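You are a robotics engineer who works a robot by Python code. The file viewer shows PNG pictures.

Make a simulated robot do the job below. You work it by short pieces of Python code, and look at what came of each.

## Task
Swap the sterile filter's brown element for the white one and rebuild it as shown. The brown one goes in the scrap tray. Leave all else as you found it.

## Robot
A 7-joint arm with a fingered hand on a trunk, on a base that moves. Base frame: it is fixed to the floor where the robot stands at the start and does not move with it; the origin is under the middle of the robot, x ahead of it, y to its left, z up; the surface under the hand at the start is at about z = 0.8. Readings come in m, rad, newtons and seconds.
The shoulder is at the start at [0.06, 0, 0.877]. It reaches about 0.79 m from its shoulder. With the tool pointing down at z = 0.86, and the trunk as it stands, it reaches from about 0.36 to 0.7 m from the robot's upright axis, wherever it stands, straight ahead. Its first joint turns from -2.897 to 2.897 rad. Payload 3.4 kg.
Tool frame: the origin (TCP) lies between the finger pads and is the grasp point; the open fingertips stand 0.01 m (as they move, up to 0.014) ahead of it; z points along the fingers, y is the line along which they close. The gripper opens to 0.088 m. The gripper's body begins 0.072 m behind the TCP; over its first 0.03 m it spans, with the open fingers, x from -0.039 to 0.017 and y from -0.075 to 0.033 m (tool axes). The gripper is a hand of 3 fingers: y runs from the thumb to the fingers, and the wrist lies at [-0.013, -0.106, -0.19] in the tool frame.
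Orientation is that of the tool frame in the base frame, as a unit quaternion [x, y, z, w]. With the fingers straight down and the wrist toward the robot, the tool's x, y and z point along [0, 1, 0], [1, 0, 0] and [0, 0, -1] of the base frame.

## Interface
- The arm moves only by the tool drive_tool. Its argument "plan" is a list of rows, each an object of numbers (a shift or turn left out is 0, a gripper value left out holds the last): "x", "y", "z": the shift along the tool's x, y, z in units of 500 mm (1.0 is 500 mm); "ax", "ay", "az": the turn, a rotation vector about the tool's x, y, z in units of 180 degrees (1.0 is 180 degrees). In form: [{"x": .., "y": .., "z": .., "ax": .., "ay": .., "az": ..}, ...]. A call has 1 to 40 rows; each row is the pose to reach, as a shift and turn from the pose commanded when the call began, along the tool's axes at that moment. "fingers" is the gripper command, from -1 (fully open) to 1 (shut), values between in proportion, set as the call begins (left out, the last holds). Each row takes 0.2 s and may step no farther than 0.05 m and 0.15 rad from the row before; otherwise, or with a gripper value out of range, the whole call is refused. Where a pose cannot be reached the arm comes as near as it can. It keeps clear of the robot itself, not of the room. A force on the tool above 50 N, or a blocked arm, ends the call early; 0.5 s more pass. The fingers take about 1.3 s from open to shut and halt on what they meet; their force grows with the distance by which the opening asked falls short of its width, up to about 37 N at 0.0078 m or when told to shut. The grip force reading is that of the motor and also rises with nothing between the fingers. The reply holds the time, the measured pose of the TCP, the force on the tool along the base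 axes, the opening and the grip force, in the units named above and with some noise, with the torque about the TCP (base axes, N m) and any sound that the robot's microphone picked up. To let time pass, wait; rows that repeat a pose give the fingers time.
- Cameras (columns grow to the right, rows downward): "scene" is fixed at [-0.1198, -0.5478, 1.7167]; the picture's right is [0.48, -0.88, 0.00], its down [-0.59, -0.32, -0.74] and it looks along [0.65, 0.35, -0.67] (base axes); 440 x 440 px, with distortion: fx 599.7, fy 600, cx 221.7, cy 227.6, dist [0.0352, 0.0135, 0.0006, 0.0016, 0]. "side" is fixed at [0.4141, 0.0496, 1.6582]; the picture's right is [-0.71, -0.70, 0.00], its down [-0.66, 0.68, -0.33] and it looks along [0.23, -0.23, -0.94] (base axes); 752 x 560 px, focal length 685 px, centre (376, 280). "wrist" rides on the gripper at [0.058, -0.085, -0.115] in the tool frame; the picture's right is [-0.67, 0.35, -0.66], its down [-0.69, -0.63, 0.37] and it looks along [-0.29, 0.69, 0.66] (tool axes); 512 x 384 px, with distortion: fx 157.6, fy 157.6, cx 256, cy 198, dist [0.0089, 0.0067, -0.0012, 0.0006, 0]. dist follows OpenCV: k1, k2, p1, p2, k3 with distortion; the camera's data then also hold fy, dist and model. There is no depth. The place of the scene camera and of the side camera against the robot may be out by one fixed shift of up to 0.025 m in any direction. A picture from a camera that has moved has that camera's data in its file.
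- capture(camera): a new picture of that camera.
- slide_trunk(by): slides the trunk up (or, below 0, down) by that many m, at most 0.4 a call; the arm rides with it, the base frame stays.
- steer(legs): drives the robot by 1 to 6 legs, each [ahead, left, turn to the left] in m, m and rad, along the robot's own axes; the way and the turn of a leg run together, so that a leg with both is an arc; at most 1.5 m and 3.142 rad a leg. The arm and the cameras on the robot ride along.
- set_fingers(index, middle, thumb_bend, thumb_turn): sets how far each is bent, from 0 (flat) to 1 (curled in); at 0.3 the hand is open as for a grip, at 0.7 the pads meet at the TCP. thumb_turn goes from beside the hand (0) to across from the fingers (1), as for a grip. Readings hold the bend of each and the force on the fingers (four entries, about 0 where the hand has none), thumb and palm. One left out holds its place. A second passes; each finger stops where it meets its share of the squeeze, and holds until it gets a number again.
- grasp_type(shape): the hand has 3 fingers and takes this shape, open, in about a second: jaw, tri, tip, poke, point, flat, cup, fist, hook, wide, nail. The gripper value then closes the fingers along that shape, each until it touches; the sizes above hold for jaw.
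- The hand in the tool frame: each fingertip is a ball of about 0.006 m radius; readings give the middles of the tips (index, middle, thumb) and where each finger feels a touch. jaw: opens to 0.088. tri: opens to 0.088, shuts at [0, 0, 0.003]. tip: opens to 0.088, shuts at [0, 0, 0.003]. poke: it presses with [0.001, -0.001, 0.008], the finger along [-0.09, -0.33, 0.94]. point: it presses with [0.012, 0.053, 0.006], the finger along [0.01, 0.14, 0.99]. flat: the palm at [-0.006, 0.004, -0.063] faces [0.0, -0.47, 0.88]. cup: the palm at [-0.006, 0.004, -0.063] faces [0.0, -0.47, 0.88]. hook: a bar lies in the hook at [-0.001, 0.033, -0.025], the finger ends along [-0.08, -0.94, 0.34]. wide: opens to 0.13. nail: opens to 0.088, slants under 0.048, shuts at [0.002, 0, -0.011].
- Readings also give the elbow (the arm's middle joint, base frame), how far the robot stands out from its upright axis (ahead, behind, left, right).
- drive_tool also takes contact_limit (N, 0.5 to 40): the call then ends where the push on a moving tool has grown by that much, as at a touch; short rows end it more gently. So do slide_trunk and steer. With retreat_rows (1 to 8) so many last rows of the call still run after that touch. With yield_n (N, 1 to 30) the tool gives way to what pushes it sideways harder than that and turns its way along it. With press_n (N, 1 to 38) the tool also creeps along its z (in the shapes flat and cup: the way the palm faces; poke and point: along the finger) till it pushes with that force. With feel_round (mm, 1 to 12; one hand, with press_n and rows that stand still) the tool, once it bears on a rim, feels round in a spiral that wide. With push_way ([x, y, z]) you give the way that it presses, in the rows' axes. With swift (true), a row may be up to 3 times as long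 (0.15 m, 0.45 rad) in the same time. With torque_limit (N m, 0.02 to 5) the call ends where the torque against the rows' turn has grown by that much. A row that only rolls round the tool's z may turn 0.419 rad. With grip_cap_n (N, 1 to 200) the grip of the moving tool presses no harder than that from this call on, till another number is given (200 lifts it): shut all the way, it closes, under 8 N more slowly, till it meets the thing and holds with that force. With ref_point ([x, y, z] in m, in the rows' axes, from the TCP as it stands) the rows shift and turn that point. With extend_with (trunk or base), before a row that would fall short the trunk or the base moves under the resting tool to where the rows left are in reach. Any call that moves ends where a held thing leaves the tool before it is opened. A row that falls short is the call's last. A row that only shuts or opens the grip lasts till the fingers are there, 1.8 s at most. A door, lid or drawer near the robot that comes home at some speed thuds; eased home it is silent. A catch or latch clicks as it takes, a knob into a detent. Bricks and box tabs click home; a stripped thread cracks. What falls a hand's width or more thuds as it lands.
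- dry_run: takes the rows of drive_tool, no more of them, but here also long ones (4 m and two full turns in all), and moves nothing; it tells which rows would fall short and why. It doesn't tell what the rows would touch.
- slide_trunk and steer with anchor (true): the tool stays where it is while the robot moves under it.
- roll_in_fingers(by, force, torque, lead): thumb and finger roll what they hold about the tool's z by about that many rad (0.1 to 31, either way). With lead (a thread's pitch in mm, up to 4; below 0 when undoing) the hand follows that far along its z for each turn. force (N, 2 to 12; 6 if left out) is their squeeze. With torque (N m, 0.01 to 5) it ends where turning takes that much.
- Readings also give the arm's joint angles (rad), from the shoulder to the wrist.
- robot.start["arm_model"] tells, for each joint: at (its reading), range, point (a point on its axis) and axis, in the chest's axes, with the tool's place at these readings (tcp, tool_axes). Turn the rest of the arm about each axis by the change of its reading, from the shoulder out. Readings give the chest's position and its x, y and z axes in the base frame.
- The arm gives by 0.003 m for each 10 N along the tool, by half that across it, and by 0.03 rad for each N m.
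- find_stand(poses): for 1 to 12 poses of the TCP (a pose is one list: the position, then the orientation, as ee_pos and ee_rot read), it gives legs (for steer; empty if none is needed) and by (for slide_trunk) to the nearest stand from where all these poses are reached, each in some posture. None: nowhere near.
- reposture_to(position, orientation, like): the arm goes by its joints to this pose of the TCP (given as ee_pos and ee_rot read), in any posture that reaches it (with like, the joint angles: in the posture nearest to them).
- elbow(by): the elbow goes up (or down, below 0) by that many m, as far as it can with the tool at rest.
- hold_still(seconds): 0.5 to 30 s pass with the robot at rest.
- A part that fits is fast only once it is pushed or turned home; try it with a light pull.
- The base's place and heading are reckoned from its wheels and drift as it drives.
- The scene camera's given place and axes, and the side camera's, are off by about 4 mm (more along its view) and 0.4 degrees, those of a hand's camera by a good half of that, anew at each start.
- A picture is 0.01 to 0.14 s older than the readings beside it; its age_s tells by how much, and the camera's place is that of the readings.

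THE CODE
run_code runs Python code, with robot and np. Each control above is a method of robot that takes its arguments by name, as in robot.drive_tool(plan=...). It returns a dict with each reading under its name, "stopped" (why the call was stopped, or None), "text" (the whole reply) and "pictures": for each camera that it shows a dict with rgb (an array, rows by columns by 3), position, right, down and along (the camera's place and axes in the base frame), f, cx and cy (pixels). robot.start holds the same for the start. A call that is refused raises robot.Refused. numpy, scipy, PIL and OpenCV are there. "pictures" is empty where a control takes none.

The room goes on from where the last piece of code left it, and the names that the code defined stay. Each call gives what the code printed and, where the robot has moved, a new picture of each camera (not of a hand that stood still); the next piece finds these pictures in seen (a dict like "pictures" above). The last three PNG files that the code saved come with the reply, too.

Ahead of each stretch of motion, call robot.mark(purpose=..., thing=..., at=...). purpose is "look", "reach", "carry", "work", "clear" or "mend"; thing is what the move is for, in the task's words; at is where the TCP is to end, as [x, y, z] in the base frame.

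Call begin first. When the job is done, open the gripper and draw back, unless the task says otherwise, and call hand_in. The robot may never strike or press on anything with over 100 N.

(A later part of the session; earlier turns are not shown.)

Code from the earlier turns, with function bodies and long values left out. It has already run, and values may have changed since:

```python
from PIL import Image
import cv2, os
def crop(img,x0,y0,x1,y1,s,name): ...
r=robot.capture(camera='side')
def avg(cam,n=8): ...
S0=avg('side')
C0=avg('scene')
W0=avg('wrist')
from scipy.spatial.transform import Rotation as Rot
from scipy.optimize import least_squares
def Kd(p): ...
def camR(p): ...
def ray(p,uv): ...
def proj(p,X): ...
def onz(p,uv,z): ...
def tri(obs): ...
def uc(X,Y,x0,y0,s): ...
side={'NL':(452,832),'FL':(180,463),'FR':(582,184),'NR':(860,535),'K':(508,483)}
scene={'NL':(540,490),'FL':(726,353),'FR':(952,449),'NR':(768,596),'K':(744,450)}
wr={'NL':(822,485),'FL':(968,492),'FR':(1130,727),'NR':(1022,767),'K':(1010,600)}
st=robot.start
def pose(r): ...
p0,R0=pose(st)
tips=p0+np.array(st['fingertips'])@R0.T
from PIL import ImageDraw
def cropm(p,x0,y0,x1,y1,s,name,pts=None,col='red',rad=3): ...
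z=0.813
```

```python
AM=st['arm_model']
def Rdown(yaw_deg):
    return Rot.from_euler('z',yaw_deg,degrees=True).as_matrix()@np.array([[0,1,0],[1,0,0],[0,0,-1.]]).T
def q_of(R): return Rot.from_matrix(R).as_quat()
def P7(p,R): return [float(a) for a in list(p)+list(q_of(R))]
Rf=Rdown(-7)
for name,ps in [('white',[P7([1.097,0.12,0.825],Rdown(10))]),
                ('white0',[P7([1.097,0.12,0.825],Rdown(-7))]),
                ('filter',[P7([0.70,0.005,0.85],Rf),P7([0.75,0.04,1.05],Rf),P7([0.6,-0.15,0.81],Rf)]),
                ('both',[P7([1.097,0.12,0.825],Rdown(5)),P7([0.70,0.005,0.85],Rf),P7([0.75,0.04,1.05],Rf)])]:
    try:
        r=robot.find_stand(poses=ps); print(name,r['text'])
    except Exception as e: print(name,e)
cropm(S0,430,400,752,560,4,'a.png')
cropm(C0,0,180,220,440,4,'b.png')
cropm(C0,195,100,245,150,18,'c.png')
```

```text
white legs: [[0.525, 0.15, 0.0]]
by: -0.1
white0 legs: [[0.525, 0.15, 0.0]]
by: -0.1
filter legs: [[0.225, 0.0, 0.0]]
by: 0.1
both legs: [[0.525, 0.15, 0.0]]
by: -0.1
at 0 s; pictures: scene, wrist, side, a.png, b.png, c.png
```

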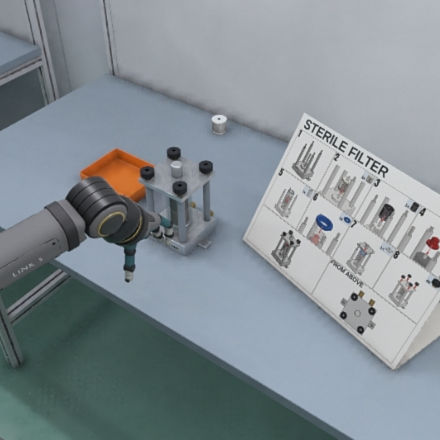

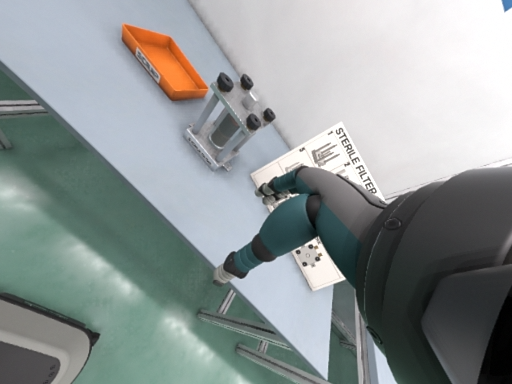

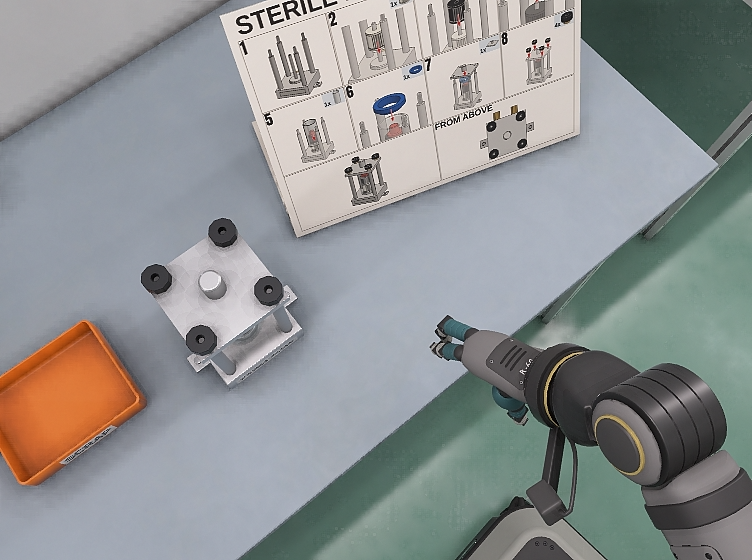

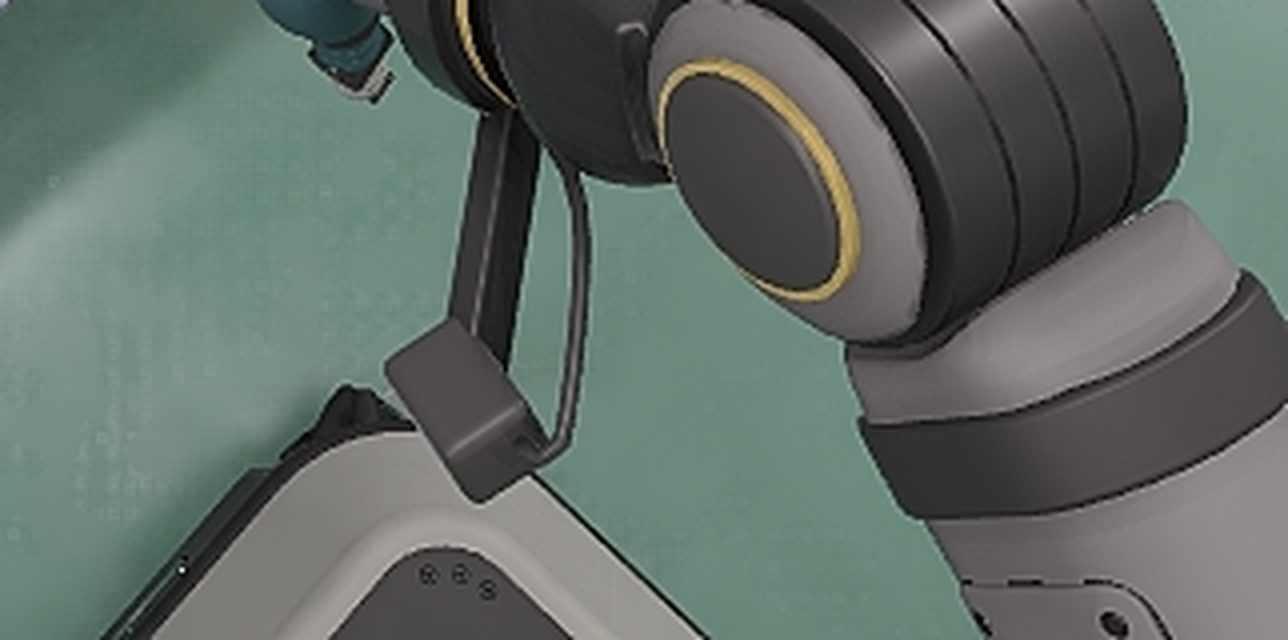

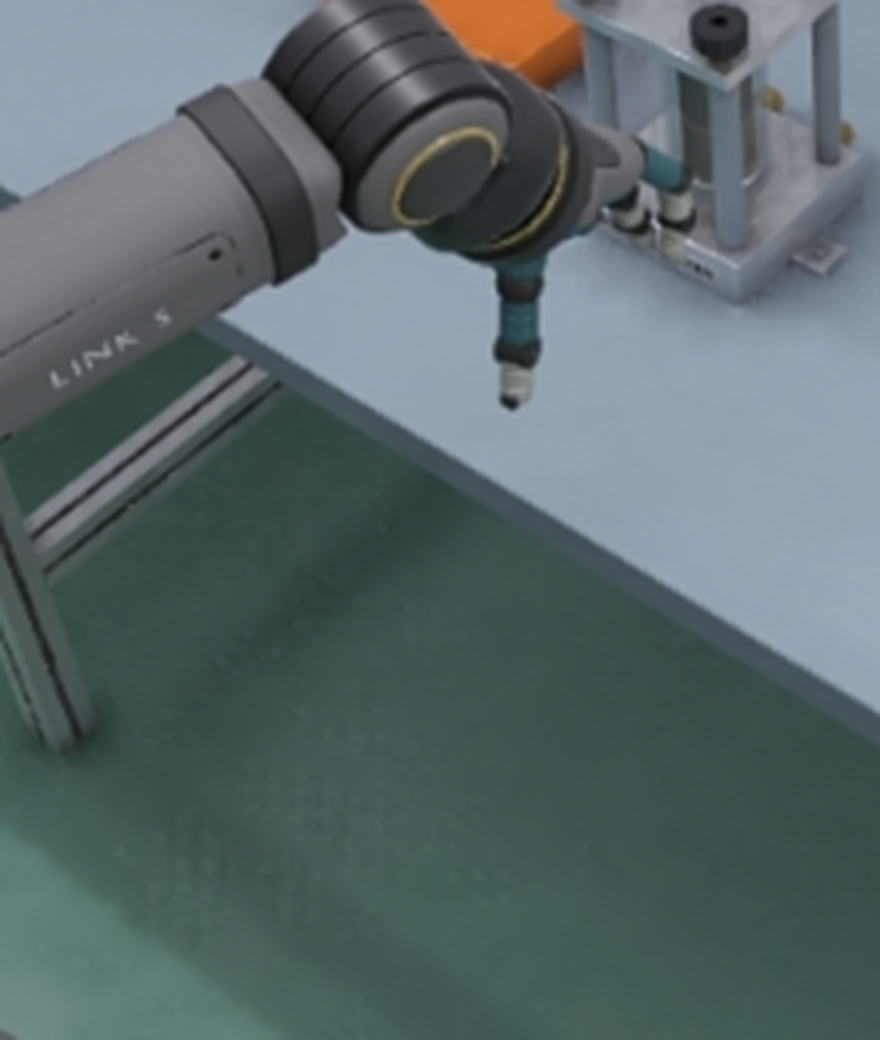

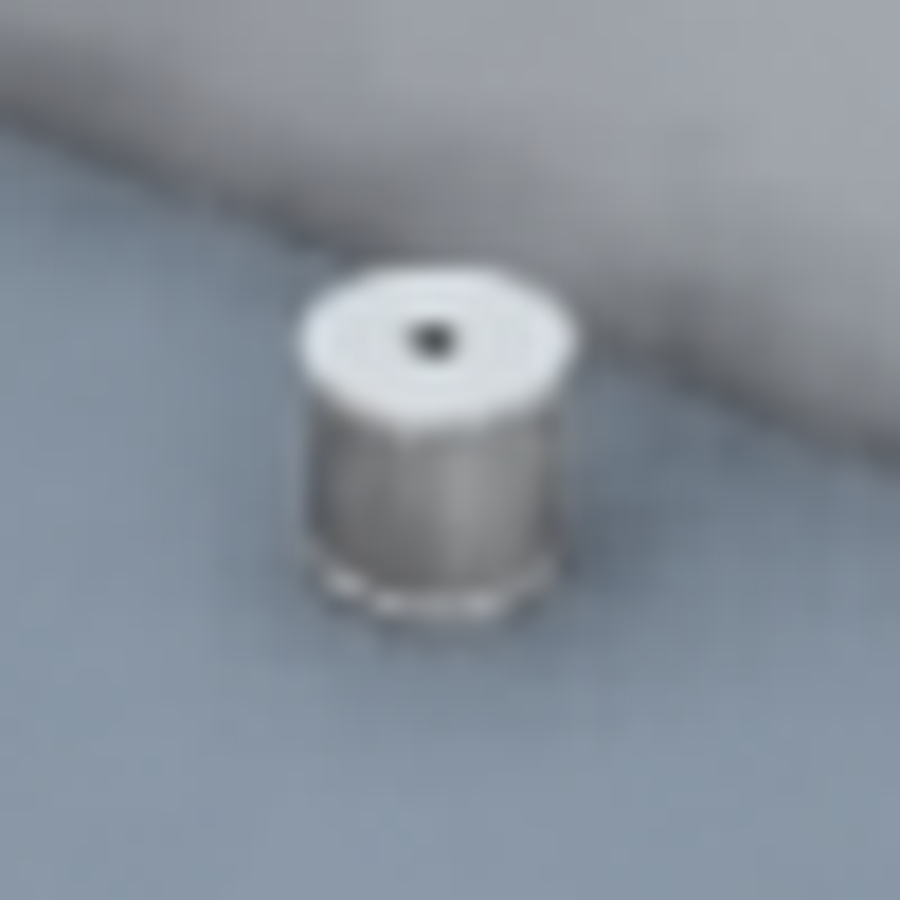

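```python
Q0=np.array(AM['at']); PT=np.array(AM['point']); AX=np.array(AM['axis']); AX/=np.linalg.norm(AX,axis=1)[:,None]
RG=np.array(AM['range']); T0=np.array(AM['tcp']); TA=np.array(AM['tool_axes']).T
def fk(q,full=False):
    R=np.eye(3); t=np.zeros(3); pts=[]; axs=[]
    for i in range(7):
        pts.append(R@PT[i]+t); axs.append(R@AX[i])
        Ri=Rot.from_rotvec(AX[i]*(q[i]-Q0[i])).as_matrix(); ti=PT[i]-Ri@PT[i]
        t=R@ti+t; R=R@Ri
    if full: return R@T0+t,R@TA,np.array(pts),np.array(axs)
    return R@T0+t,R@TA
def ik(p,R,q0):
    def f(q):
        a,b=fk(q); return np.r_[(a-p)*10,Rot.from_matrix(b@R.T).as_rotvec()*2,(q-q0)*0.01]
    s=least_squares(f,np.clip(q0,RG[:,0]+1e-3,RG[:,1]-1e-3),bounds=(RG[:,0],RG[:,1]))
    a,b=fk(s.x); return s.x,np.linalg.norm(a-p),np.linalg.norm(Rot.from_matrix(b@R.T).as_rotvec())
# in table frame: u,v
def uv(p): 
    c,s=np.cos(np.radians(7)),np.sin(np.radians(7)); return np.array([p[0]*c-p[1]*s,p[0]*s+p[1]*c]+list(p[2:]))
def xy(p):
    c,s=np.cos(np.radians(7)),np.sin(np.radians(7)); return np.array([p[0]*c+p[1]*s,-p[0]*s+p[1]*c]+list(p[2:]))
for (bu,bv,ch) in [(0.2,0.1,0.98),(0.2,0.2,0.98),(0.33,0.25,0.98),(0.33,0.25,1.05)]:
    print('stand',bu,bv,ch)
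    for t in [(0.694,0.09,0.85),(0.694,0.09,1.1),(0.652,0.132,0.98),(0.736,0.048,0.98),(0.56,-0.05,0.81),(0.56,-0.25,0.81),(0.55,0.1,0.81),(0.74,0.31,0.83),(1.074,0.257,0.825)]:
        q,e,er=ik(np.array(t)-[bu,bv,ch],Rdown(0),Q0)
        print('  ',t,q.round(2),round(e,4),round(er,3),'elbow',(fk(q,True)[2][3]+[bu,bv,ch]).round(2))
for d in (0.70,0.72,0.73,0.74,0.75):
    print(d,ik(np.array([d,0,0.825-1.0]),Rdown(0),Q0))
```

```text
stand 0.2 0.1 0.98
   (0.694, 0.09, 0.85) [-0.07  0.18 -0.15  2.15  0.39  0.17 -0.43] 0.0 0.0 elbow [0.34 0.1  1.23]
   (0.694, 0.09, 1.1) [-0.14 -0.06 -0.2   1.58  0.03  0.97 -0.07] 0.0 0.0 elbow [0.28 0.1  1.24]
   (0.652, 0.132, 0.98) [-0.08 -0.2  -0.01  2.11 -0.08  0.58  0.12] 0.0 0.0 elbow [0.24 0.1  1.24]
   (0.736, 0.048, 0.98) [-0.09  0.14 -0.29  1.75  0.25  0.63 -0.34] 0.0 0.0 elbow [0.33 0.1  1.23]
   (0.56, -0.05, 0.81) [ 0.2   0.07 -0.5   2.48  1.43  0.43 -1.99] 0.0 0.0 elbow [0.3  0.07 1.24]
   (0.56, -0.25, 0.81) [ 0.87  0.54 -0.25  1.8   1.08  0.8  -1.85] 0.0 0.0 elbow [ 0.36 -0.03  1.19]
   (0.55, 0.1, 0.81) [-0.17 -0.07 -0.24  2.57  0.28  0.12 -0.35] 0.0228 0.121 elbow [0.28 0.09 1.24]
   (0.74, 0.31, 0.83) [-1.02  0.63 -0.68  1.73  0.16  0.33  0.43] 0.0 0.0 elbow [0.37 0.24 1.18]
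   (1.074, 0.257, 0.825) [-0.21  1.45 -0.1   0.24 -0.11  0.49  0.33] 0.0916 0.328 elbow [0.52 0.15 0.98]
stand 0.2 0.2 0.98
   (0.694, 0.09, 0.85) [ 0.28  0.25 -0.08  2.06  0.83  0.31 -1.09] 0.0 0.0 elbow [0.35 0.17 1.22]
   (0.694, 0.09, 1.1) [-0.    0.03 -0.37  1.49  0.26  1.02 -0.43] 0.0 0.0 elbow [0.3  0.19 1.24]
   (0.652, 0.132, 0.98) [-0.05 -0.17 -0.3   2.07  0.19  0.61 -0.38] 0.0 0.0 elbow [0.25 0.19 1.24]
   (0.736, 0.048, 0.98) [ 0.16  0.26 -0.31  1.61  0.5   0.74 -0.71] 0.0 0.0 elbow [0.36 0.17 1.22]
   (0.56, -0.05, 0.81) [ 0.55  0.3  -0.41  2.18  1.26  0.65 -1.96] 0.0 0.0 elbow [0.35 0.13 1.22]
   (0.56, -0.25, 0.81) [ 1.11  0.84 -0.1   1.27  0.86  0.95 -1.66] 0.0 0.0 elbow [0.35 0.   1.13]
   (0.55, 0.1, 0.81) [-0.13 -0.03 -0.68  2.57  1.35  0.32 -1.81] 0.0079 0.042 elbow [0.28 0.18 1.24]
   (0.74, 0.31, 0.83) [-0.72  0.46 -0.53  1.91  0.23  0.21  0.1 ] 0.0 0.0 elbow [0.38 0.28 1.2 ]
   (1.074, 0.257, 0.825) [-0.07  1.45 -0.07  0.24 -0.02  0.51  0.13] 0.082 0.303 elbow [0.52 0.22 0.98]
stand 0.33 0.25 0.98
   (0.694, 0.09, 0.85) [ 0.1  -0.05 -0.61  2.42  1.02  0.45 -1.59] 0.0 0.0 elbow [0.4  0.23 1.24]
   (0.694, 0.09, 1.1) [ 0.04 -0.37 -0.5   1.82  0.17  1.09 -0.6 ] 0.0 0.0 elbow [0.32 0.24 1.23]
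   (0.652, 0.132, 0.98) [ 0.1  -0.62 -0.43  2.39  0.1   0.76 -0.59] 0.0 0.0 elbow [0.26 0.25 1.21]
   (0.736, 0.048, 0.98) [ 0.11 -0.08 -0.6   1.98  0.52  0.79 -1.01] 0.0 0.0 elbow [0.4  0.23 1.24]
   (0.56, -0.05, 0.81) [ 0.84  0.3  -0.56  2.22  1.12  0.91 -2.21] 0.0 0.0 elbow [0.45 0.16 1.22]
   (0.56, -0.25, 0.81) [ 1.37  0.91 -0.14  1.15  0.84  1.16 -1.83] 0.0 0.0 elbow [0.43 0.03 1.11]
   (0.55, 0.1, 0.81) [-0.12 -0.11 -1.36  2.57  0.81  0.72 -1.92] 0.028 0.151 elbow [0.37 0.21 1.24]
   (0.74, 0.31, 0.83) [-0.2  -0.02 -0.01  2.49 -1.26  0.12  1.41] 0.0001 0.001 elbow [0.42 0.25 1.24]
   (1.074, 0.257, 0.825) [-0.02  1.38 -0.25  0.25  0.27  0.86 -0.05] 0.0018 0.009 elbow [0.65 0.25 1.  ]
stand 0.33 0.25 1.05
   (0.694, 0.09, 0.85) [ 0.16  0.24 -0.56  2.45  1.68  0.52 -2.23] 0.0 0.0 elbow [0.48 0.22 1.3 ]
   (0.694, 0.09, 1.1) [ 0.04 -0.39 -0.53  2.06  0.19  0.88 -0.67] 0.0 0.0 elbow [0.32 0.23 1.3 ]
   (0.652, 0.132, 0.98) [ 0.03 -0.54 -0.57  2.56  0.14  0.51 -0.71] 0.0 0.0 elbow [0.28 0.23 1.29]
   (0.736, 0.048, 0.98) [ 0.21  0.03 -0.52  2.11  0.78  0.64 -1.29] 0.0 0.0 elbow [0.42 0.22 1.31]
   (0.56, -0.05, 0.81) [ 0.94  0.54 -0.45  2.2   1.37  0.87 -2.48] 0.0 0.0 elbow [0.47 0.11 1.26]
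   (0.56, -0.25, 0.81) [ 1.41  1.05 -0.06  1.14  0.83  1.04 -1.91] 0.0 0.0 elbow [0.43 0.01 1.15]
   (0.55, 0.1, 0.81) [ 0.33  0.54 -0.9   2.57  1.57  1.04 -2.6 ] 0.0256 0.137 elbow [0.53 0.17 1.26]
   (0.74, 0.31, 0.83) [-0.31  0.25 -0.11  2.5   0.38 -0.26 -0.19] 0.0 0.0 elbow [0.49 0.28 1.29]
   (1.074, 0.257, 0.825) [-0.02  1.5  -0.24  0.25  0.28  0.74 -0.05] 0.002 0.009 elbow [0.65 0.25 1.03]
0.7 (array([-0.0886,  1.0053, -0.2156,  1.0053,  0.3357,  0.5097, -0.2079]), np.float64(1.0845786247196815e-05), np.float64(2.9204145182970013e-05))
0.72 (array([-0.072 ,  1.125 , -0.2284,  0.788 ,  0.3209,  0.6046, -0.164 ]), np.float64(1.8748486854130904e-05), np.float64(7.061141023202205e-05))
0.73 (array([-0.0576,  1.206 , -0.2354,  0.6388,  0.3111,  0.6698, -0.1352]), np.float64(2.9337513840550784e-05), np.float64(0.0001235803701383253))
0.74 (array([-0.0287,  1.3435, -0.2461,  0.3819,  0.2959,  0.7821, -0.0887]), np.float64(0.00010049765160492728), np.float64(0.00046954803870326024))
0.75 (array([-0.009 ,  1.4201, -0.2285,  0.2438,  0.2636,  0.8166, -0.0603]), np.float64(0.004584011258160582), np.float64(0.021784896400227266))
at 0 s; pictures: none, as the robot has not moved
```

```python
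LOG=[]
cur={'r':st}
def show(r,keys=('stopped','time_s','ee_pos','ee_rot','ft_force','wrist_torque','grip_width','gripper_force','bend','finger forces','fingertips','joint angles')):
    print(r['text'])
def note(r):
    cur['r']=r; LOG.append({k:v for k,v in r.items() if k!='pictures'}); return r
robot.mark(purpose='reach',thing='sterile filter',at=[0.57,-0.08,1.007])
r=note(robot.steer(legs=[[0.146,0.094,-0.122]])); show(r)
S1=avg('side'); C1=avg('scene'); W1=avg('wrist'); r1=r
cropm(W1,0,0,512,384,2.5,'a.png')
```

```text
time_s: 1.7
ee_pos: [0.5718, -0.0768, 1.0057]
ee_rot: [0.748, 0.663, 0.001, 0.001]
ft_force: [0.7, 0.6, -0.4]
wrist_torque: [0.03, -0.02, -0.03]
grip_width: 0.0876
gripper_force: 0.0
shape: jaw
bend: [0.3, 0.3, 0.3, 0.97]
finger forces: [0.0, 0.1, 0.0, 0.0, 0.0, 0.1]
fingertips: [[0.0052, 0.0492, 0.0024], [-0.0094, 0.0502, 0.0028], [0.0008, -0.0505, 0.0012]]
joint angles: [-0.01, -0.19, -0.37, 1.672, 0.178, 1.045, -0.417]
elbow: [0.1975, 0.0659, 1.1375]
trunk travel left (down, up): [-0.35, 0.24]
robot x, y, heading: [0.1574, 0.0817, -0.12]
stands out: [0.498, 0.264, 0.27, 0.279]
chest position: [0.1538, 0.0849, 0.8753]
chest axes: [[0.9928, -0.1202, 0.0005], [0.1202, 0.9928, -0.0004], [-0.0004, 0.0005, 1.0]]
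at 2 s; pictures: scene, wrist, side, a.png
```

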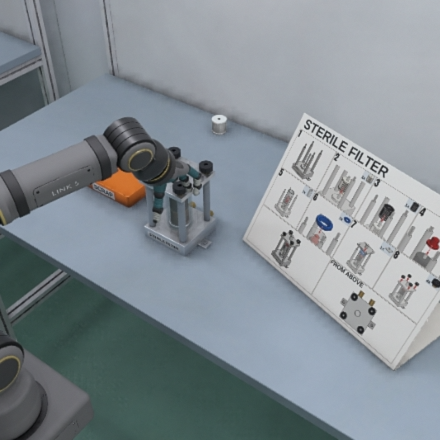

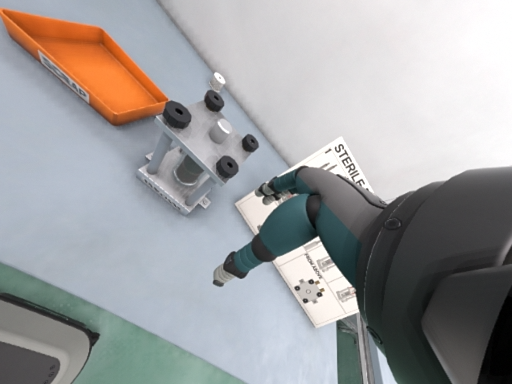

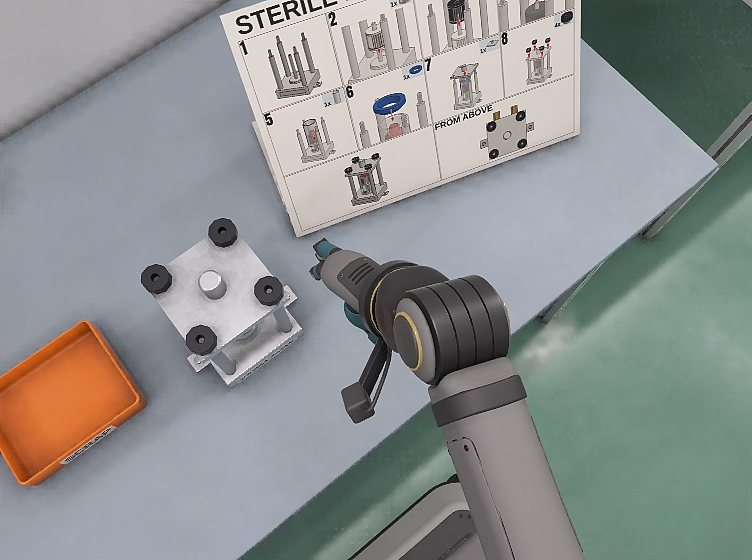

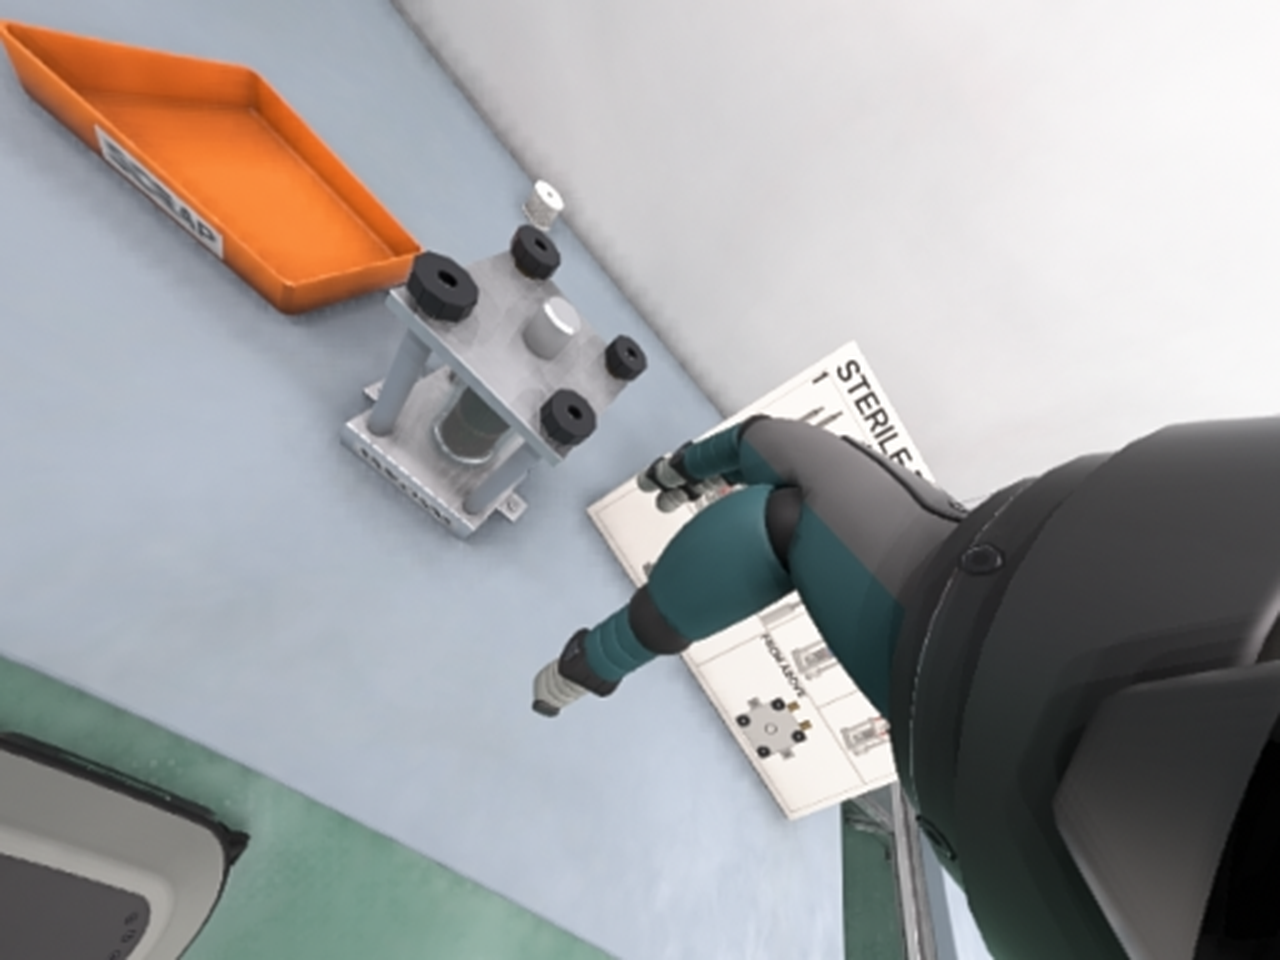

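```python
cropm(C1,0,300,140,440,7,'a.png')
cropm(W1,125,60,275,225,8,'b.png')
cropm(C1,120,130,240,270,9,'c.png')
print({k:v for k,v in r1.items() if k not in('pictures','text')})
print({k:v for k,v in W1.items() if k!='rgb'})
```

```text
{'stopped': None, 'time_s': 1.7, 'ee_pos': [0.5718, -0.0768, 1.0057], 'ee_rot': [0.748, 0.663, 0.001, 0.001], 'ft_force': [0.7, 0.6, -0.4], 'wrist_torque': [0.03, -0.02, -0.03], 'grip_width': 0.0876, 'gripper_force': 0.0, 'shape': 'jaw', 'bend': [0.3, 0.3, 0.3, 0.97], 'finger forces': [0.0, 0.1, 0.0, 0.0, 0.0, 0.1], 'fingertips': [[0.0052, 0.0492, 0.0024], [-0.0094, 0.0502, 0.0028], [0.0008, -0.0505, 0.0012]], 'joint angles': [-0.01, -0.19, -0.37, 1.672, 0.178, 1.045, -0.417], 'elbow': [0.1975, 0.0659, 1.1375], 'trunk travel left (down, up)': [-0.35, 0.24], 'robot x, y, heading': [0.1574, 0.0817, -0.12], 'stands out': [0.498, 0.264, 0.27, 0.279], 'chest position': [0.1538, 0.0849, 0.8753], 'chest axes': [[0.9928, -0.1202, 0.0005], [0.1202, 0.9928, -0.0004], [-0.0004, 0.0005, 1.0]]}
{'position': array([ 0.4938, -0.008 ,  1.1218]), 'right': array([ 0.2654, -0.7061,  0.6565]), 'down': array([-0.7065, -0.6058, -0.366 ]), 'along': array([ 0.6561, -0.3667, -0.6597]), 'f': 157.6, 'cx': 256.0, 'cy': 198.0, 'fy': 157.6, 'dist': array([ 0.0089,  0.0067, -0.0012,  0.0006,  0.    ]), 'model': 'radial', 'age_s': 0.072}
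at 2 s; pictures: a.png, b.png, c.png
```

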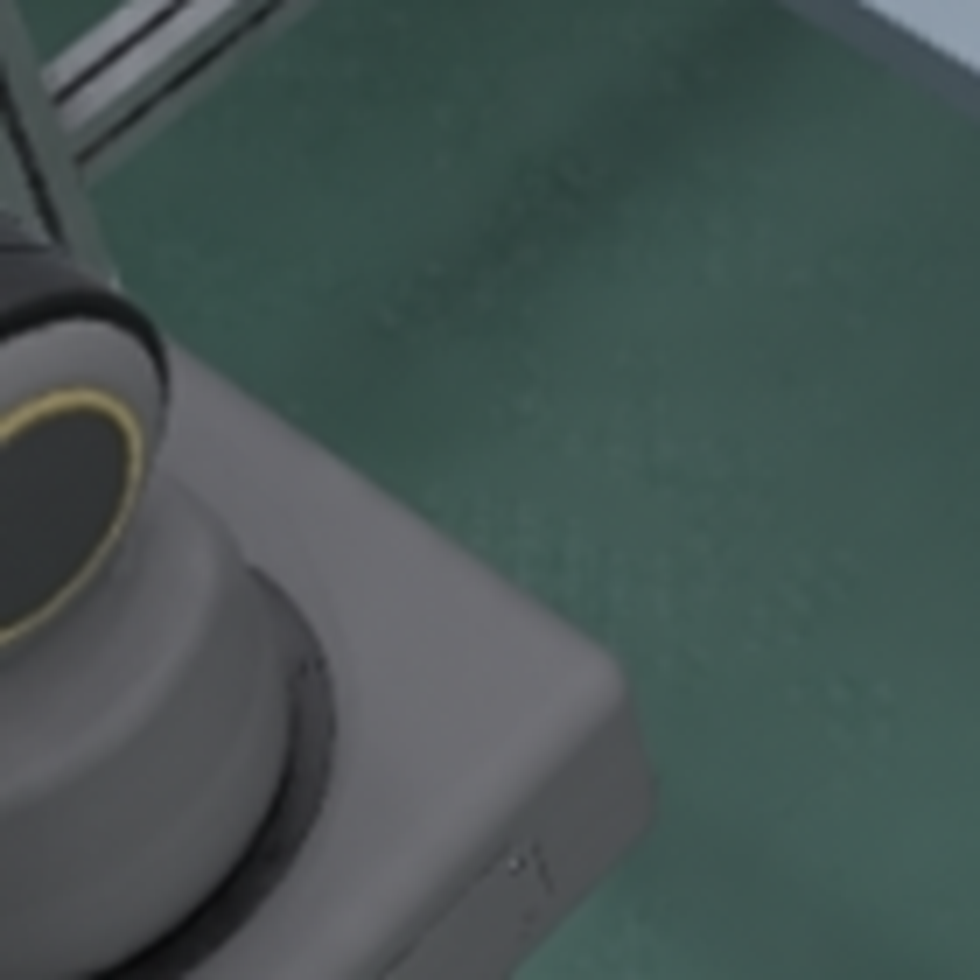

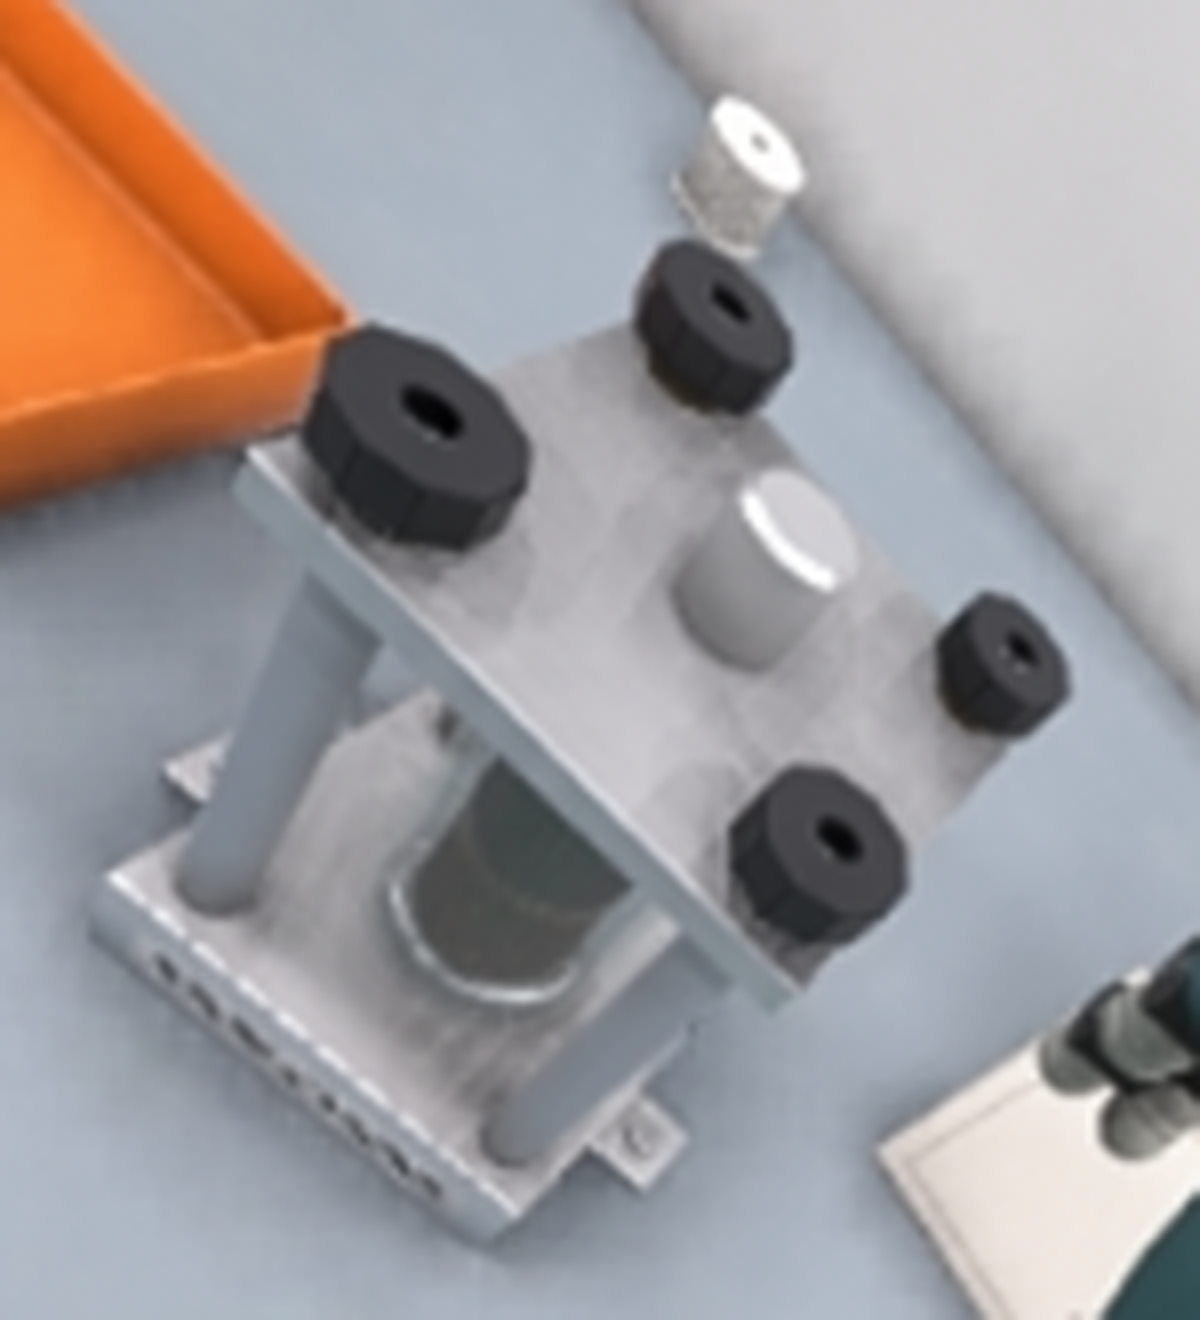

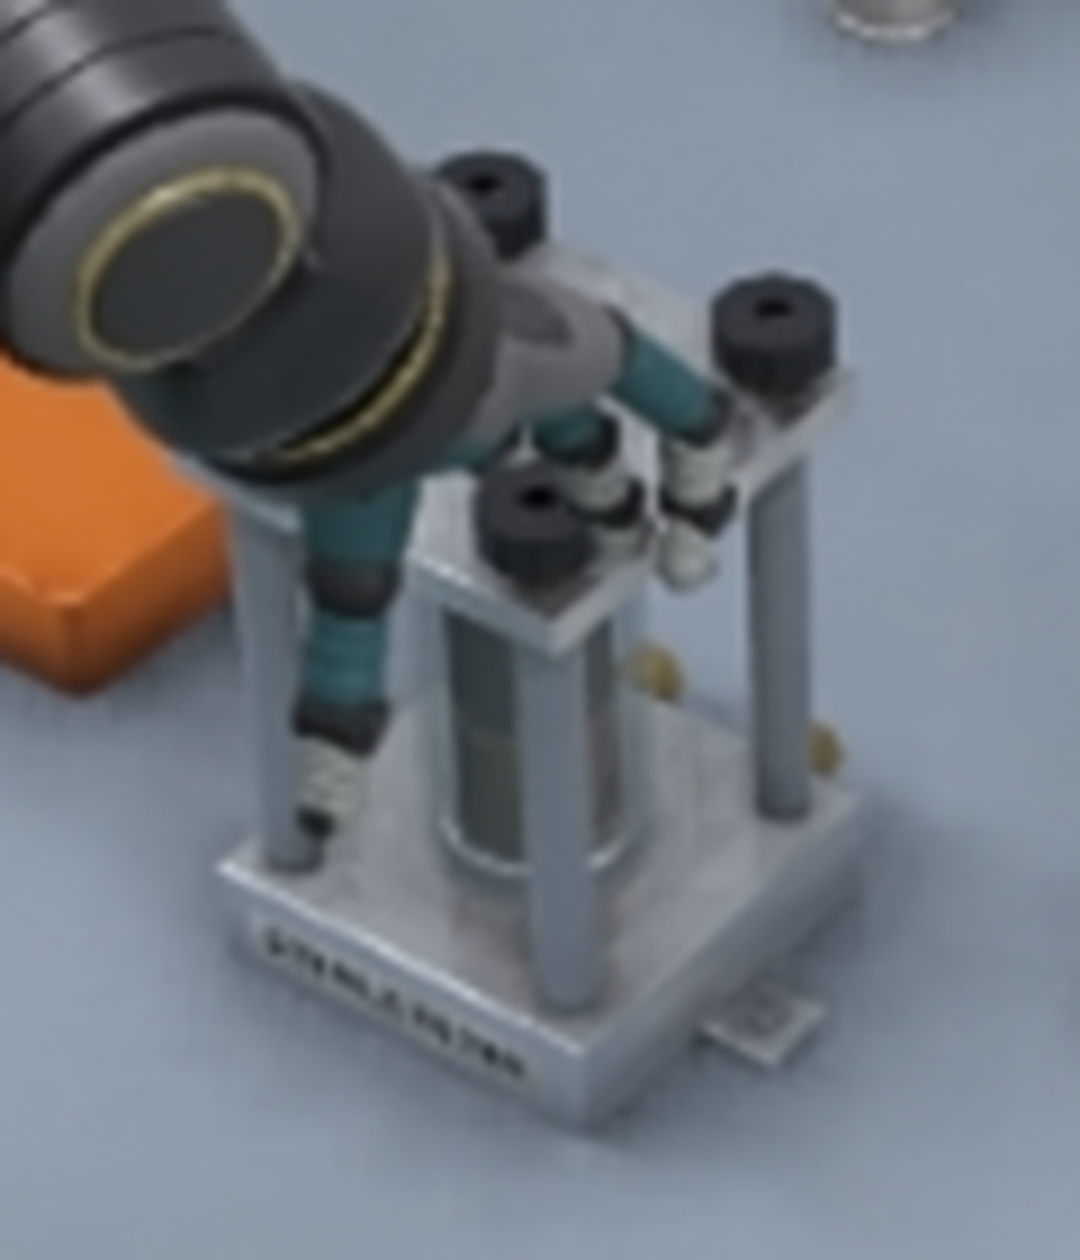

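```python
def blob(p,uv0,rad=3.5,dark=True):
    g=p['rgb'].astype(float).mean(2)
    u=np.array(uv0,float)
    for it in range(4):
        x0,y0=int(round(u[0])),int(round(u[1])); n=int(rad+2)
        yy,xx=np.mgrid[y0-n:y0+n+1,x0-n:x0+n+1]; G=g[yy,xx]; d=np.hypot(xx-u[0],yy-u[1])
        bg=np.median(G[(d>rad-1)&(d<=rad+0.7)])
        w=(bg-G if dark else G-bg); w=np.clip(w-0.15*w[d<=rad].max(),0,None)*(d<=rad)
        u=np.array([(w*xx).sum(),(w*yy).sum()])/w.sum()
    return u
CAM={'S':dict(p=S0,kind='side'),'C':dict(p=C0,kind='scene'),'W0':dict(p=W0,kind='wrist',stand=0),'W1':dict(p=W1,kind='wrist',stand=1)}
OBS=[]
def ob(c,n,u,s=0.4): OBS.append((c,n,np.array(u,float),s))
w1={'NL':(431,411),'FL':(729,300),'FR':(1018,651),'NR':(838,838)}
for k in ['NL','FL','FR','NR']:
    ob('S',k,uc(*side[k],125,200,6),0.3)
    u=blob(C0,uc(*scene[k],70,100,7),3); print(k,u-uc(*scene[k],70,100,7)); ob('C',k,u,0.25)
    ob('W0',k,uc(*wr[k],110,10,7),0.3); ob('W1',k,uc(*w1[k],125,60,8),0.3)
ob('S','K',uc(508,483,125,200,6),0.4); ob('C','K',uc(744,450,70,100,7)); ob('W1','K',uc(800,528,125,60,8),0.5)
# lid top corners
ob('W1','lidNR',uc(800,992,125,60,8),0.5); ob('C','lidNR',uc(552,625,120,130,9),0.6); ob('S','lidNR',uc(985,580,125,200,6),0.8)
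ob('W1','lidNL',uc(247,450,125,60,8),0.5); ob('W0','lidNL',uc(712,510,110,10,7),0.5); ob('S','lidNL',uc(452,975,125,200,6),0.8)
# base top corners
ob('W1','bNR',uc(516,1220,125,60,8),0.5); ob('C','bNR',uc(580,1052,120,130,9),0.6); ob('S','bNR',uc(1062,772,125,200,6),0.5); ob('W0','bNR',uc(755,1100,110,10,7),0.6)
ob('W1','bNL',uc(104,876,125,60,8),0.5); ob('C','bNL',uc(215,866,120,130,9),0.6); ob('S','bNL',uc(617,1110,125,200,6),0.5); ob('W0','bNL',uc(537,832,110,10,7),0.6)
ob('W1','tabR',uc(645,1192,125,60,8),0.5); ob('C','tabR',uc(772,1060,120,130,9),0.6)
ob('W1','shL',uc(877,1152,125,60,8),0.5); ob('W0','shL',uc(982,1150,110,10,7),0.5); ob('S','shL',uc(1037,226,125,200,6),0.5); ob('C','shL',uc(38,675,235,105,5),0.7)
ob('W1','shTL',uc(853,340,0,0,2.5),0.7); ob('W0','shTL',uc(853,305,0,0,2.5),0.7); ob('S','shTL',uc(35,54,210,0,3.5),0.6); ob('C','shTL',uc(347,38,235,105,5),0.5)
ob('W1','shR',uc(790,821,0,0,2.5),0.7); ob('W0','shR',uc(782,727,0,0,2.5),0.7); ob('S','shR',uc(1295,468,210,0,3.5),0.6); ob('C','shR',uc(792,1326,235,105,5),0.6)
ob('W1','white',uc(760,143,125,60,8),0.3); ob('C','white',uc(432,340,195,100,18),0.2)
# fingertips (known points)
KNOWN=[('C',0,tips[2],uc(262,712,100,200,9),0.8),('C',0,tips[1],uc(610,380,100,200,9),0.8)]
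p1,R1=pose(r1); tips1=p1+np.array(r1['fingertips'])@R1.T
KNOWN+=[('C',1,tips1[1],uc(688,560,120,130,9),0.7),('C',1,tips1[2],uc(328,808,120,130,9),0.8)]
REF=1
def adj(p,dt,dr,local=False):
    q=dict(p); Rc=camR(p)
    Rc2=Rot.from_rotvec(dr).as_matrix()@Rc
    q['position']=np.array(p['position'])+(Rc.T@dt if local else dt); q['right'],q['down'],q['along']=Rc2
    return q
def rigid(p,d,c=np.array([0.7,0,0.9])):
    q=dict(p); Rz=Rot.from_rotvec([0,0,d[3]]).as_matrix()
    q['position']=Rz@(np.array(p['position'])-c)+c+d[:3]; q['right'],q['down'],q['along']=camR(p)@Rz.T
    return q
def BA(verbose=True):
    names=sorted(set(o[1] for o in OBS)); wc=[k for k in CAM if CAM[k]['kind']=='wrist']
    stands=sorted(set(CAM[k]['stand'] for k in wc)-{REF})
    X0=[tri([(CAM[c]['p'],u) for c,n,u,s in OBS if n==nm])[0] for nm in names]
    n0=4+6+6+6; n1=n0+4*len(stands); n2=n1+6*len(wc)
    def cams(x):
        out={}
        sd={s:x[n0+4*i:n0+4*i+4] for i,s in enumerate(stands)}; sd[REF]=np.zeros(4)
        for k,c in CAM.items():
            if c['kind']=='side': out[k]=rigid(adj(c['p'],x[4:7],x[7:10],True),x[0:4])
            elif c['kind']=='scene': out[k]=rigid(adj(c['p'],x[10:13],x[13:16],True),x[0:4])
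            else:
                j=n1+6*wc.index(k)
                out[k]=rigid(adj(c['p'],x[16:19]+x[j:j+3],x[19:22]+x[j+3:j+6],True),sd[c['stand']])
        return out,sd
    sig=np.r_[[0.015]*3,0.006,[0.003,0.003,0.005],[0.005]*3,[0.003,0.003,0.005],[0.005]*3,[0.002]*3,[0.003]*3,[0.005,0.005,0.001,0.006]*len(stands),([0.0003]*3+[0.0007]*3)*len(wc)]
    def f(x):
        cs,sd=cams(x); X=x[n2:].reshape(-1,3); res=[x[:n2]/sig]
        for c,n,u,s in OBS: res.append((proj(cs[c],X[names.index(n)])[0]-u)/s)
        for c,stn,Xk,u,s in KNOWN:
            d=sd[stn]; cc=np.array([0.7,0,0.9]); Xr=Rot.from_rotvec([0,0,d[3]]).apply(Xk-cc)+cc+d[:3]
            res.append((proj(cs[c],Xr)[0]-u)/s)
        return np.concatenate(res)
    s=least_squares(f,np.r_[np.zeros(n2),np.ravel(X0)],loss='soft_l1',f_scale=2,x_scale='jac')
    cov=np.linalg.inv(s.jac.T@s.jac); sd_=np.sqrt(np.diag(cov))
    cs,sd=cams(s.x); X=dict(zip(names,s.x[n2:].reshape(-1,3)))
    if verbose:
        print('cost',s.cost,'n',len(s.fun)); print('common',s.x[:4],'side',s.x[4:10],'scene',s.x[10:16]); print('wrist',s.x[16:22],'+-',sd_[16:22],sd)
        for i,n in enumerate(names): print(n,X[n],'+-',sd_[n2+3*i:n2+3*i+3],'uv',uv(X[n]),[(c,(proj(cs[c],X[n])[0]-u).round(1).tolist()) for c,m,u,_ in OBS if m==n and np.abs(proj(cs[c],X[n])[0]-u).max()>0.6])
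    return s.x,cs,X
bx,cs,X=BA()
for a,b in [('NL','FL'),('FL','FR'),('FR','NR'),('NR','NL')]:
    d=X[b]-X[a]; print(a,b,np.linalg.norm(d),np.degrees(np.arctan2(d[1],d[0])))
print('plate corner',uv(onz(cs['C'],uc(622,672,0,300,7),0.722)),uv(onz(cs['C'],uc(170,340,0,300,7),0.722)),'axis',uv(r1['chest position']))
```

```text
NL [-0.0526  0.0805]
FL [ 0.0292 -0.0585]
FR [-0.1261  0.0746]
NR [0.0946 0.2015]
cost 16.593524472974725 n 144
common [ 0.0048 -0.0021 -0.0138  0.0029] side [ 0.     -0.0001 -0.0016  0.0011  0.0028 -0.0022] scene [ 0.0003  0.0007  0.0024 -0.0004  0.0026  0.0007]
wrist [-0.0003 -0.0011 -0.0005  0.0016 -0.0019  0.0011] +- [0.0014 0.0013 0.0016 0.0026 0.0027 0.0026] {0: array([-0.0017,  0.0004,  0.0007,  0.0042]), 1: array([0., 0., 0., 0.])}
FL [0.7504 0.0412 0.9745] +- [0.0023 0.0016 0.0019] uv [0.7398 0.1323 0.9745] []
FR [ 0.7405 -0.0427  0.9739] +- [0.0022 0.0014 0.0019] uv [0.7401 0.0479 0.9739] []
K [0.7037 0.0042 0.9815] +- [0.0021 0.0015 0.002 ] uv [0.698  0.0899 0.9815] []
NL [0.6663 0.0511 0.9751] +- [0.0019 0.0016 0.0019] uv [0.6551 0.1319 0.9751] []
NR [ 0.6562 -0.0325  0.9748] +- [0.0018 0.0013 0.0018] uv [0.6553 0.0477 0.9748] []
bNL [0.6543 0.0664 0.8254] +- [0.0022 0.0018 0.0032] uv [0.6414 0.1456 0.8254] []
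bNR [ 0.6416 -0.0447  0.824 ] +- [0.0021 0.0014 0.0031] uv [0.6423 0.0338 0.824 ] []
lidNL [0.6561 0.0674 0.9527] +- [0.0021 0.0017 0.0022] uv [0.643  0.1468 0.9527] [('S', [-0.2, -0.7])]
lidNR [ 0.6411 -0.0448  0.9552] +- [0.002  0.0013 0.0023] uv [0.6418 0.0337 0.9552] []
shL [ 0.7432 -0.1297  0.8011] +- [0.0027 0.0016 0.0033] uv [ 0.7535 -0.0382  0.8011] []
shR [ 0.5741 -0.5163  0.8014] +- [0.0024 0.0031 0.0031] uv [ 0.6328 -0.4425  0.8014] []
shTL [ 0.8828 -0.1904  1.0625] +- [0.0032 0.0018 0.002 ] uv [ 0.8995 -0.0814  1.0625] []
tabR [ 0.6816 -0.0723  0.8012] +- [0.0027 0.0016 0.0036] uv [0.6853 0.0113 0.8012] []
white [1.0997 0.1276 0.8346] +- [0.0075 0.0032 0.0046] uv [1.076  0.2607 0.8346] []
NL FL 0.08477586657868867 -6.731525316196341
FL FR 0.08445847215200221 -96.79574682948241
FR NR 0.0848195147947665 173.1276224839355
NR NL 0.08424853847977865 83.17622959275093
plate corner [0.3097 0.0005 0.722 ] [0.3112 0.1812 0.722 ] axis [0.1423 0.103  0.8753]
at 2 s; pictures: none, as the robot has not moved
```

```python
from scipy.spatial.transform import Slerp
YAW=-6.8
RF=Rdown(YAW)
def now(): return pose(cur['r'])
def fv(w): return float(np.clip(1-2*w/0.088,-1,1))
def path(p0,R0,wps,R1=None,v=0.22,a=0.5,blend=0.04,w=0.6,vend=None):
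    """rounded polyline through wps, eased in and out; returns list of (p,R) every 0.2 s"""
    pts=[np.array(p0,float)]+[np.array(x,float) for x in wps]
    pts=[pts[0]]+[q for i,q in enumerate(pts[1:]) if np.linalg.norm(q-pts[i])>1e-6]
    if len(pts)==1: pts.append(pts[0]+1e-6)
    D=[pts[0]]
    for i in range(1,len(pts)-1):
        A,B,C=pts[i-1],pts[i],pts[i+1]; bl=blend[i-1] if isinstance(blend,(list,tuple)) else blend
        la=min(bl,np.linalg.norm(B-A)*(0.95 if i==1 else 0.5)); lc=min(bl,np.linalg.norm(C-B)*(0.95 if i==len(pts)-2 else 0.5))
        a0=B+(A-B)/np.linalg.norm(A-B)*la; c0=B+(C-B)/np.linalg.norm(C-B)*lc
        for t in np.linspace(0,1,15): D.append((1-t)**2*a0+2*t*(1-t)*B+t*t*c0)
    D.append(pts[-1]); D=np.array(D); s=np.r_[0,np.cumsum(np.linalg.norm(np.diff(D,axis=0),axis=1))]; L=s[-1]
    R1=R0 if R1 is None else R1; ang=np.linalg.norm(Rot.from_matrix(R0.T@R1).as_rotvec())
    ta=min(v/a,np.sqrt(L/a)); T=L/(a*ta)+ta if L>1e-5 else 0.2
    fr=min(0.5,max(ta/T,0.05)); T=max(T,ang/w/(1-fr)); n=max(1,int(np.ceil(T/0.2-1e-6)))
    out=[]; sl=Slerp([0,1],Rot.from_matrix([R0,R1]))
    for k in range(1,n+1):
        t=k/n; vm=1/(1-fr)
        f=vm*t*t/(2*fr) if t<fr else (1-vm*(1-t)**2/(2*fr) if t>1-fr else vm*(t-fr/2))
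        f=min(1,f); out.append((np.array([np.interp(f*L,s,D[:,j]) for j in range(3)]),sl(f).as_matrix()))
    return out
def rows(ps,p0,R0):
    out=[]
    for p,R in ps:
        d=R0.T@(p-p0)/0.5; rv=Rot.from_matrix(R0.T@R).as_rotvec()/np.pi
        out.append(dict(x=float(d[0]),y=float(d[1]),z=float(d[2]),ax=float(rv[0]),ay=float(rv[1]),az=float(rv[2])))
    return out
def brief(r):
    skip=('elbow','trunk travel','robot x','stands out','chest','shape')
    print(' | '.join(l for l in r['text'].split('\n') if not l.startswith(skip)))
def go(wps,R=None,v=0.22,a=0.5,blend=0.04,hold=0,dry=False,base=None,quiet=False,**kw):
    p0,R0=now() if base is None else base
    ps=path(p0,R0,wps,RF if R is None else R,v=v,a=a,blend=blend); ps+=[ps[-1]]*hold
    rw=rows(ps,p0,R0)
    if dry: r=robot.dry_run(plan=rw); print(len(rw),r['text']); return r
    r=note(robot.drive_tool(plan=rw,**kw))
    if not quiet: brief(r)
    return r
robot.mark(purpose='reach',thing='near right thumb nut',at=[0.6562,-0.0325,0.971])
r=note(robot.grasp_type(shape='tip')); brief(r)
go([[0.6562,-0.0325,1.0]],dry=True)
r=go([[0.6562,-0.0325,1.0]],fingers=fv(0.046))
W2=avg('wrist'); r2=r; C2=avg('scene',4)
cropm(W2,150,110,330,290,7,'a.png',[X['NR'],X['FR'],X['NL'],X['FL']]+list(now()[0]+np.array(r['fingertips'])@now()[1].T))
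cropm(C2,120,110,240,230,9,'b.png')
```

```text
time_s: 2.6 | ee_pos: [0.5715, -0.0768, 1.0058] | ee_rot: [0.748, 0.663, 0.001, 0.001] | ft_force: [0.2, -0.7, 0.4] | wrist_torque: [0.03, 0.0, 0.01] | grip_width: 0.0878 | gripper_force: 0.1 | bend: [0.31, 0.92, 0.3, 0.97] | finger forces: [0.1, 0.0, 0.1, 0.0, 0.0, 0.0] | fingertips: [[0.001, 0.0489, 0.0023], [-0.0069, -0.0025, -0.0382], [0.0008, -0.0505, 0.0012]] | joint angles: [-0.01, -0.19, -0.37, 1.672, 0.178, 1.045, -0.417]
5 every row is in reach
fingertips at the last pose, as now bent (base frame): [[0.706, -0.038, 0.999], [0.654, -0.039, 1.039], [0.608, -0.027, 1.0]]
time_s: 4.6 | ee_pos: [0.6564, -0.0333, 0.9995] | ee_rot: [0.748, 0.663, 0.001, 0.001] | ft_force: [-0.2, 0.0, 0.5] | wrist_torque: [-0.04, 0.0, -0.03] | grip_width: 0.044 | gripper_force: 0.0 | bend: [0.49, 0.93, 0.5, 1.0] | finger forces: [0.0, 0.0, 0.0, 0.0, 0.0, 0.0] | fingertips: [[-0.0004, 0.0283, 0.003], [-0.0071, -0.0027, -0.0403], [0.0006, -0.0296, 0.0029]] | joint angles: [-0.072, 0.047, -0.279, 1.461, 0.161, 1.005, -0.246] | joints allow a turn about the tool's z of: [1.745, -1.396]
at 5 s; pictures: scene, wrist, side, a.png, b.png
```

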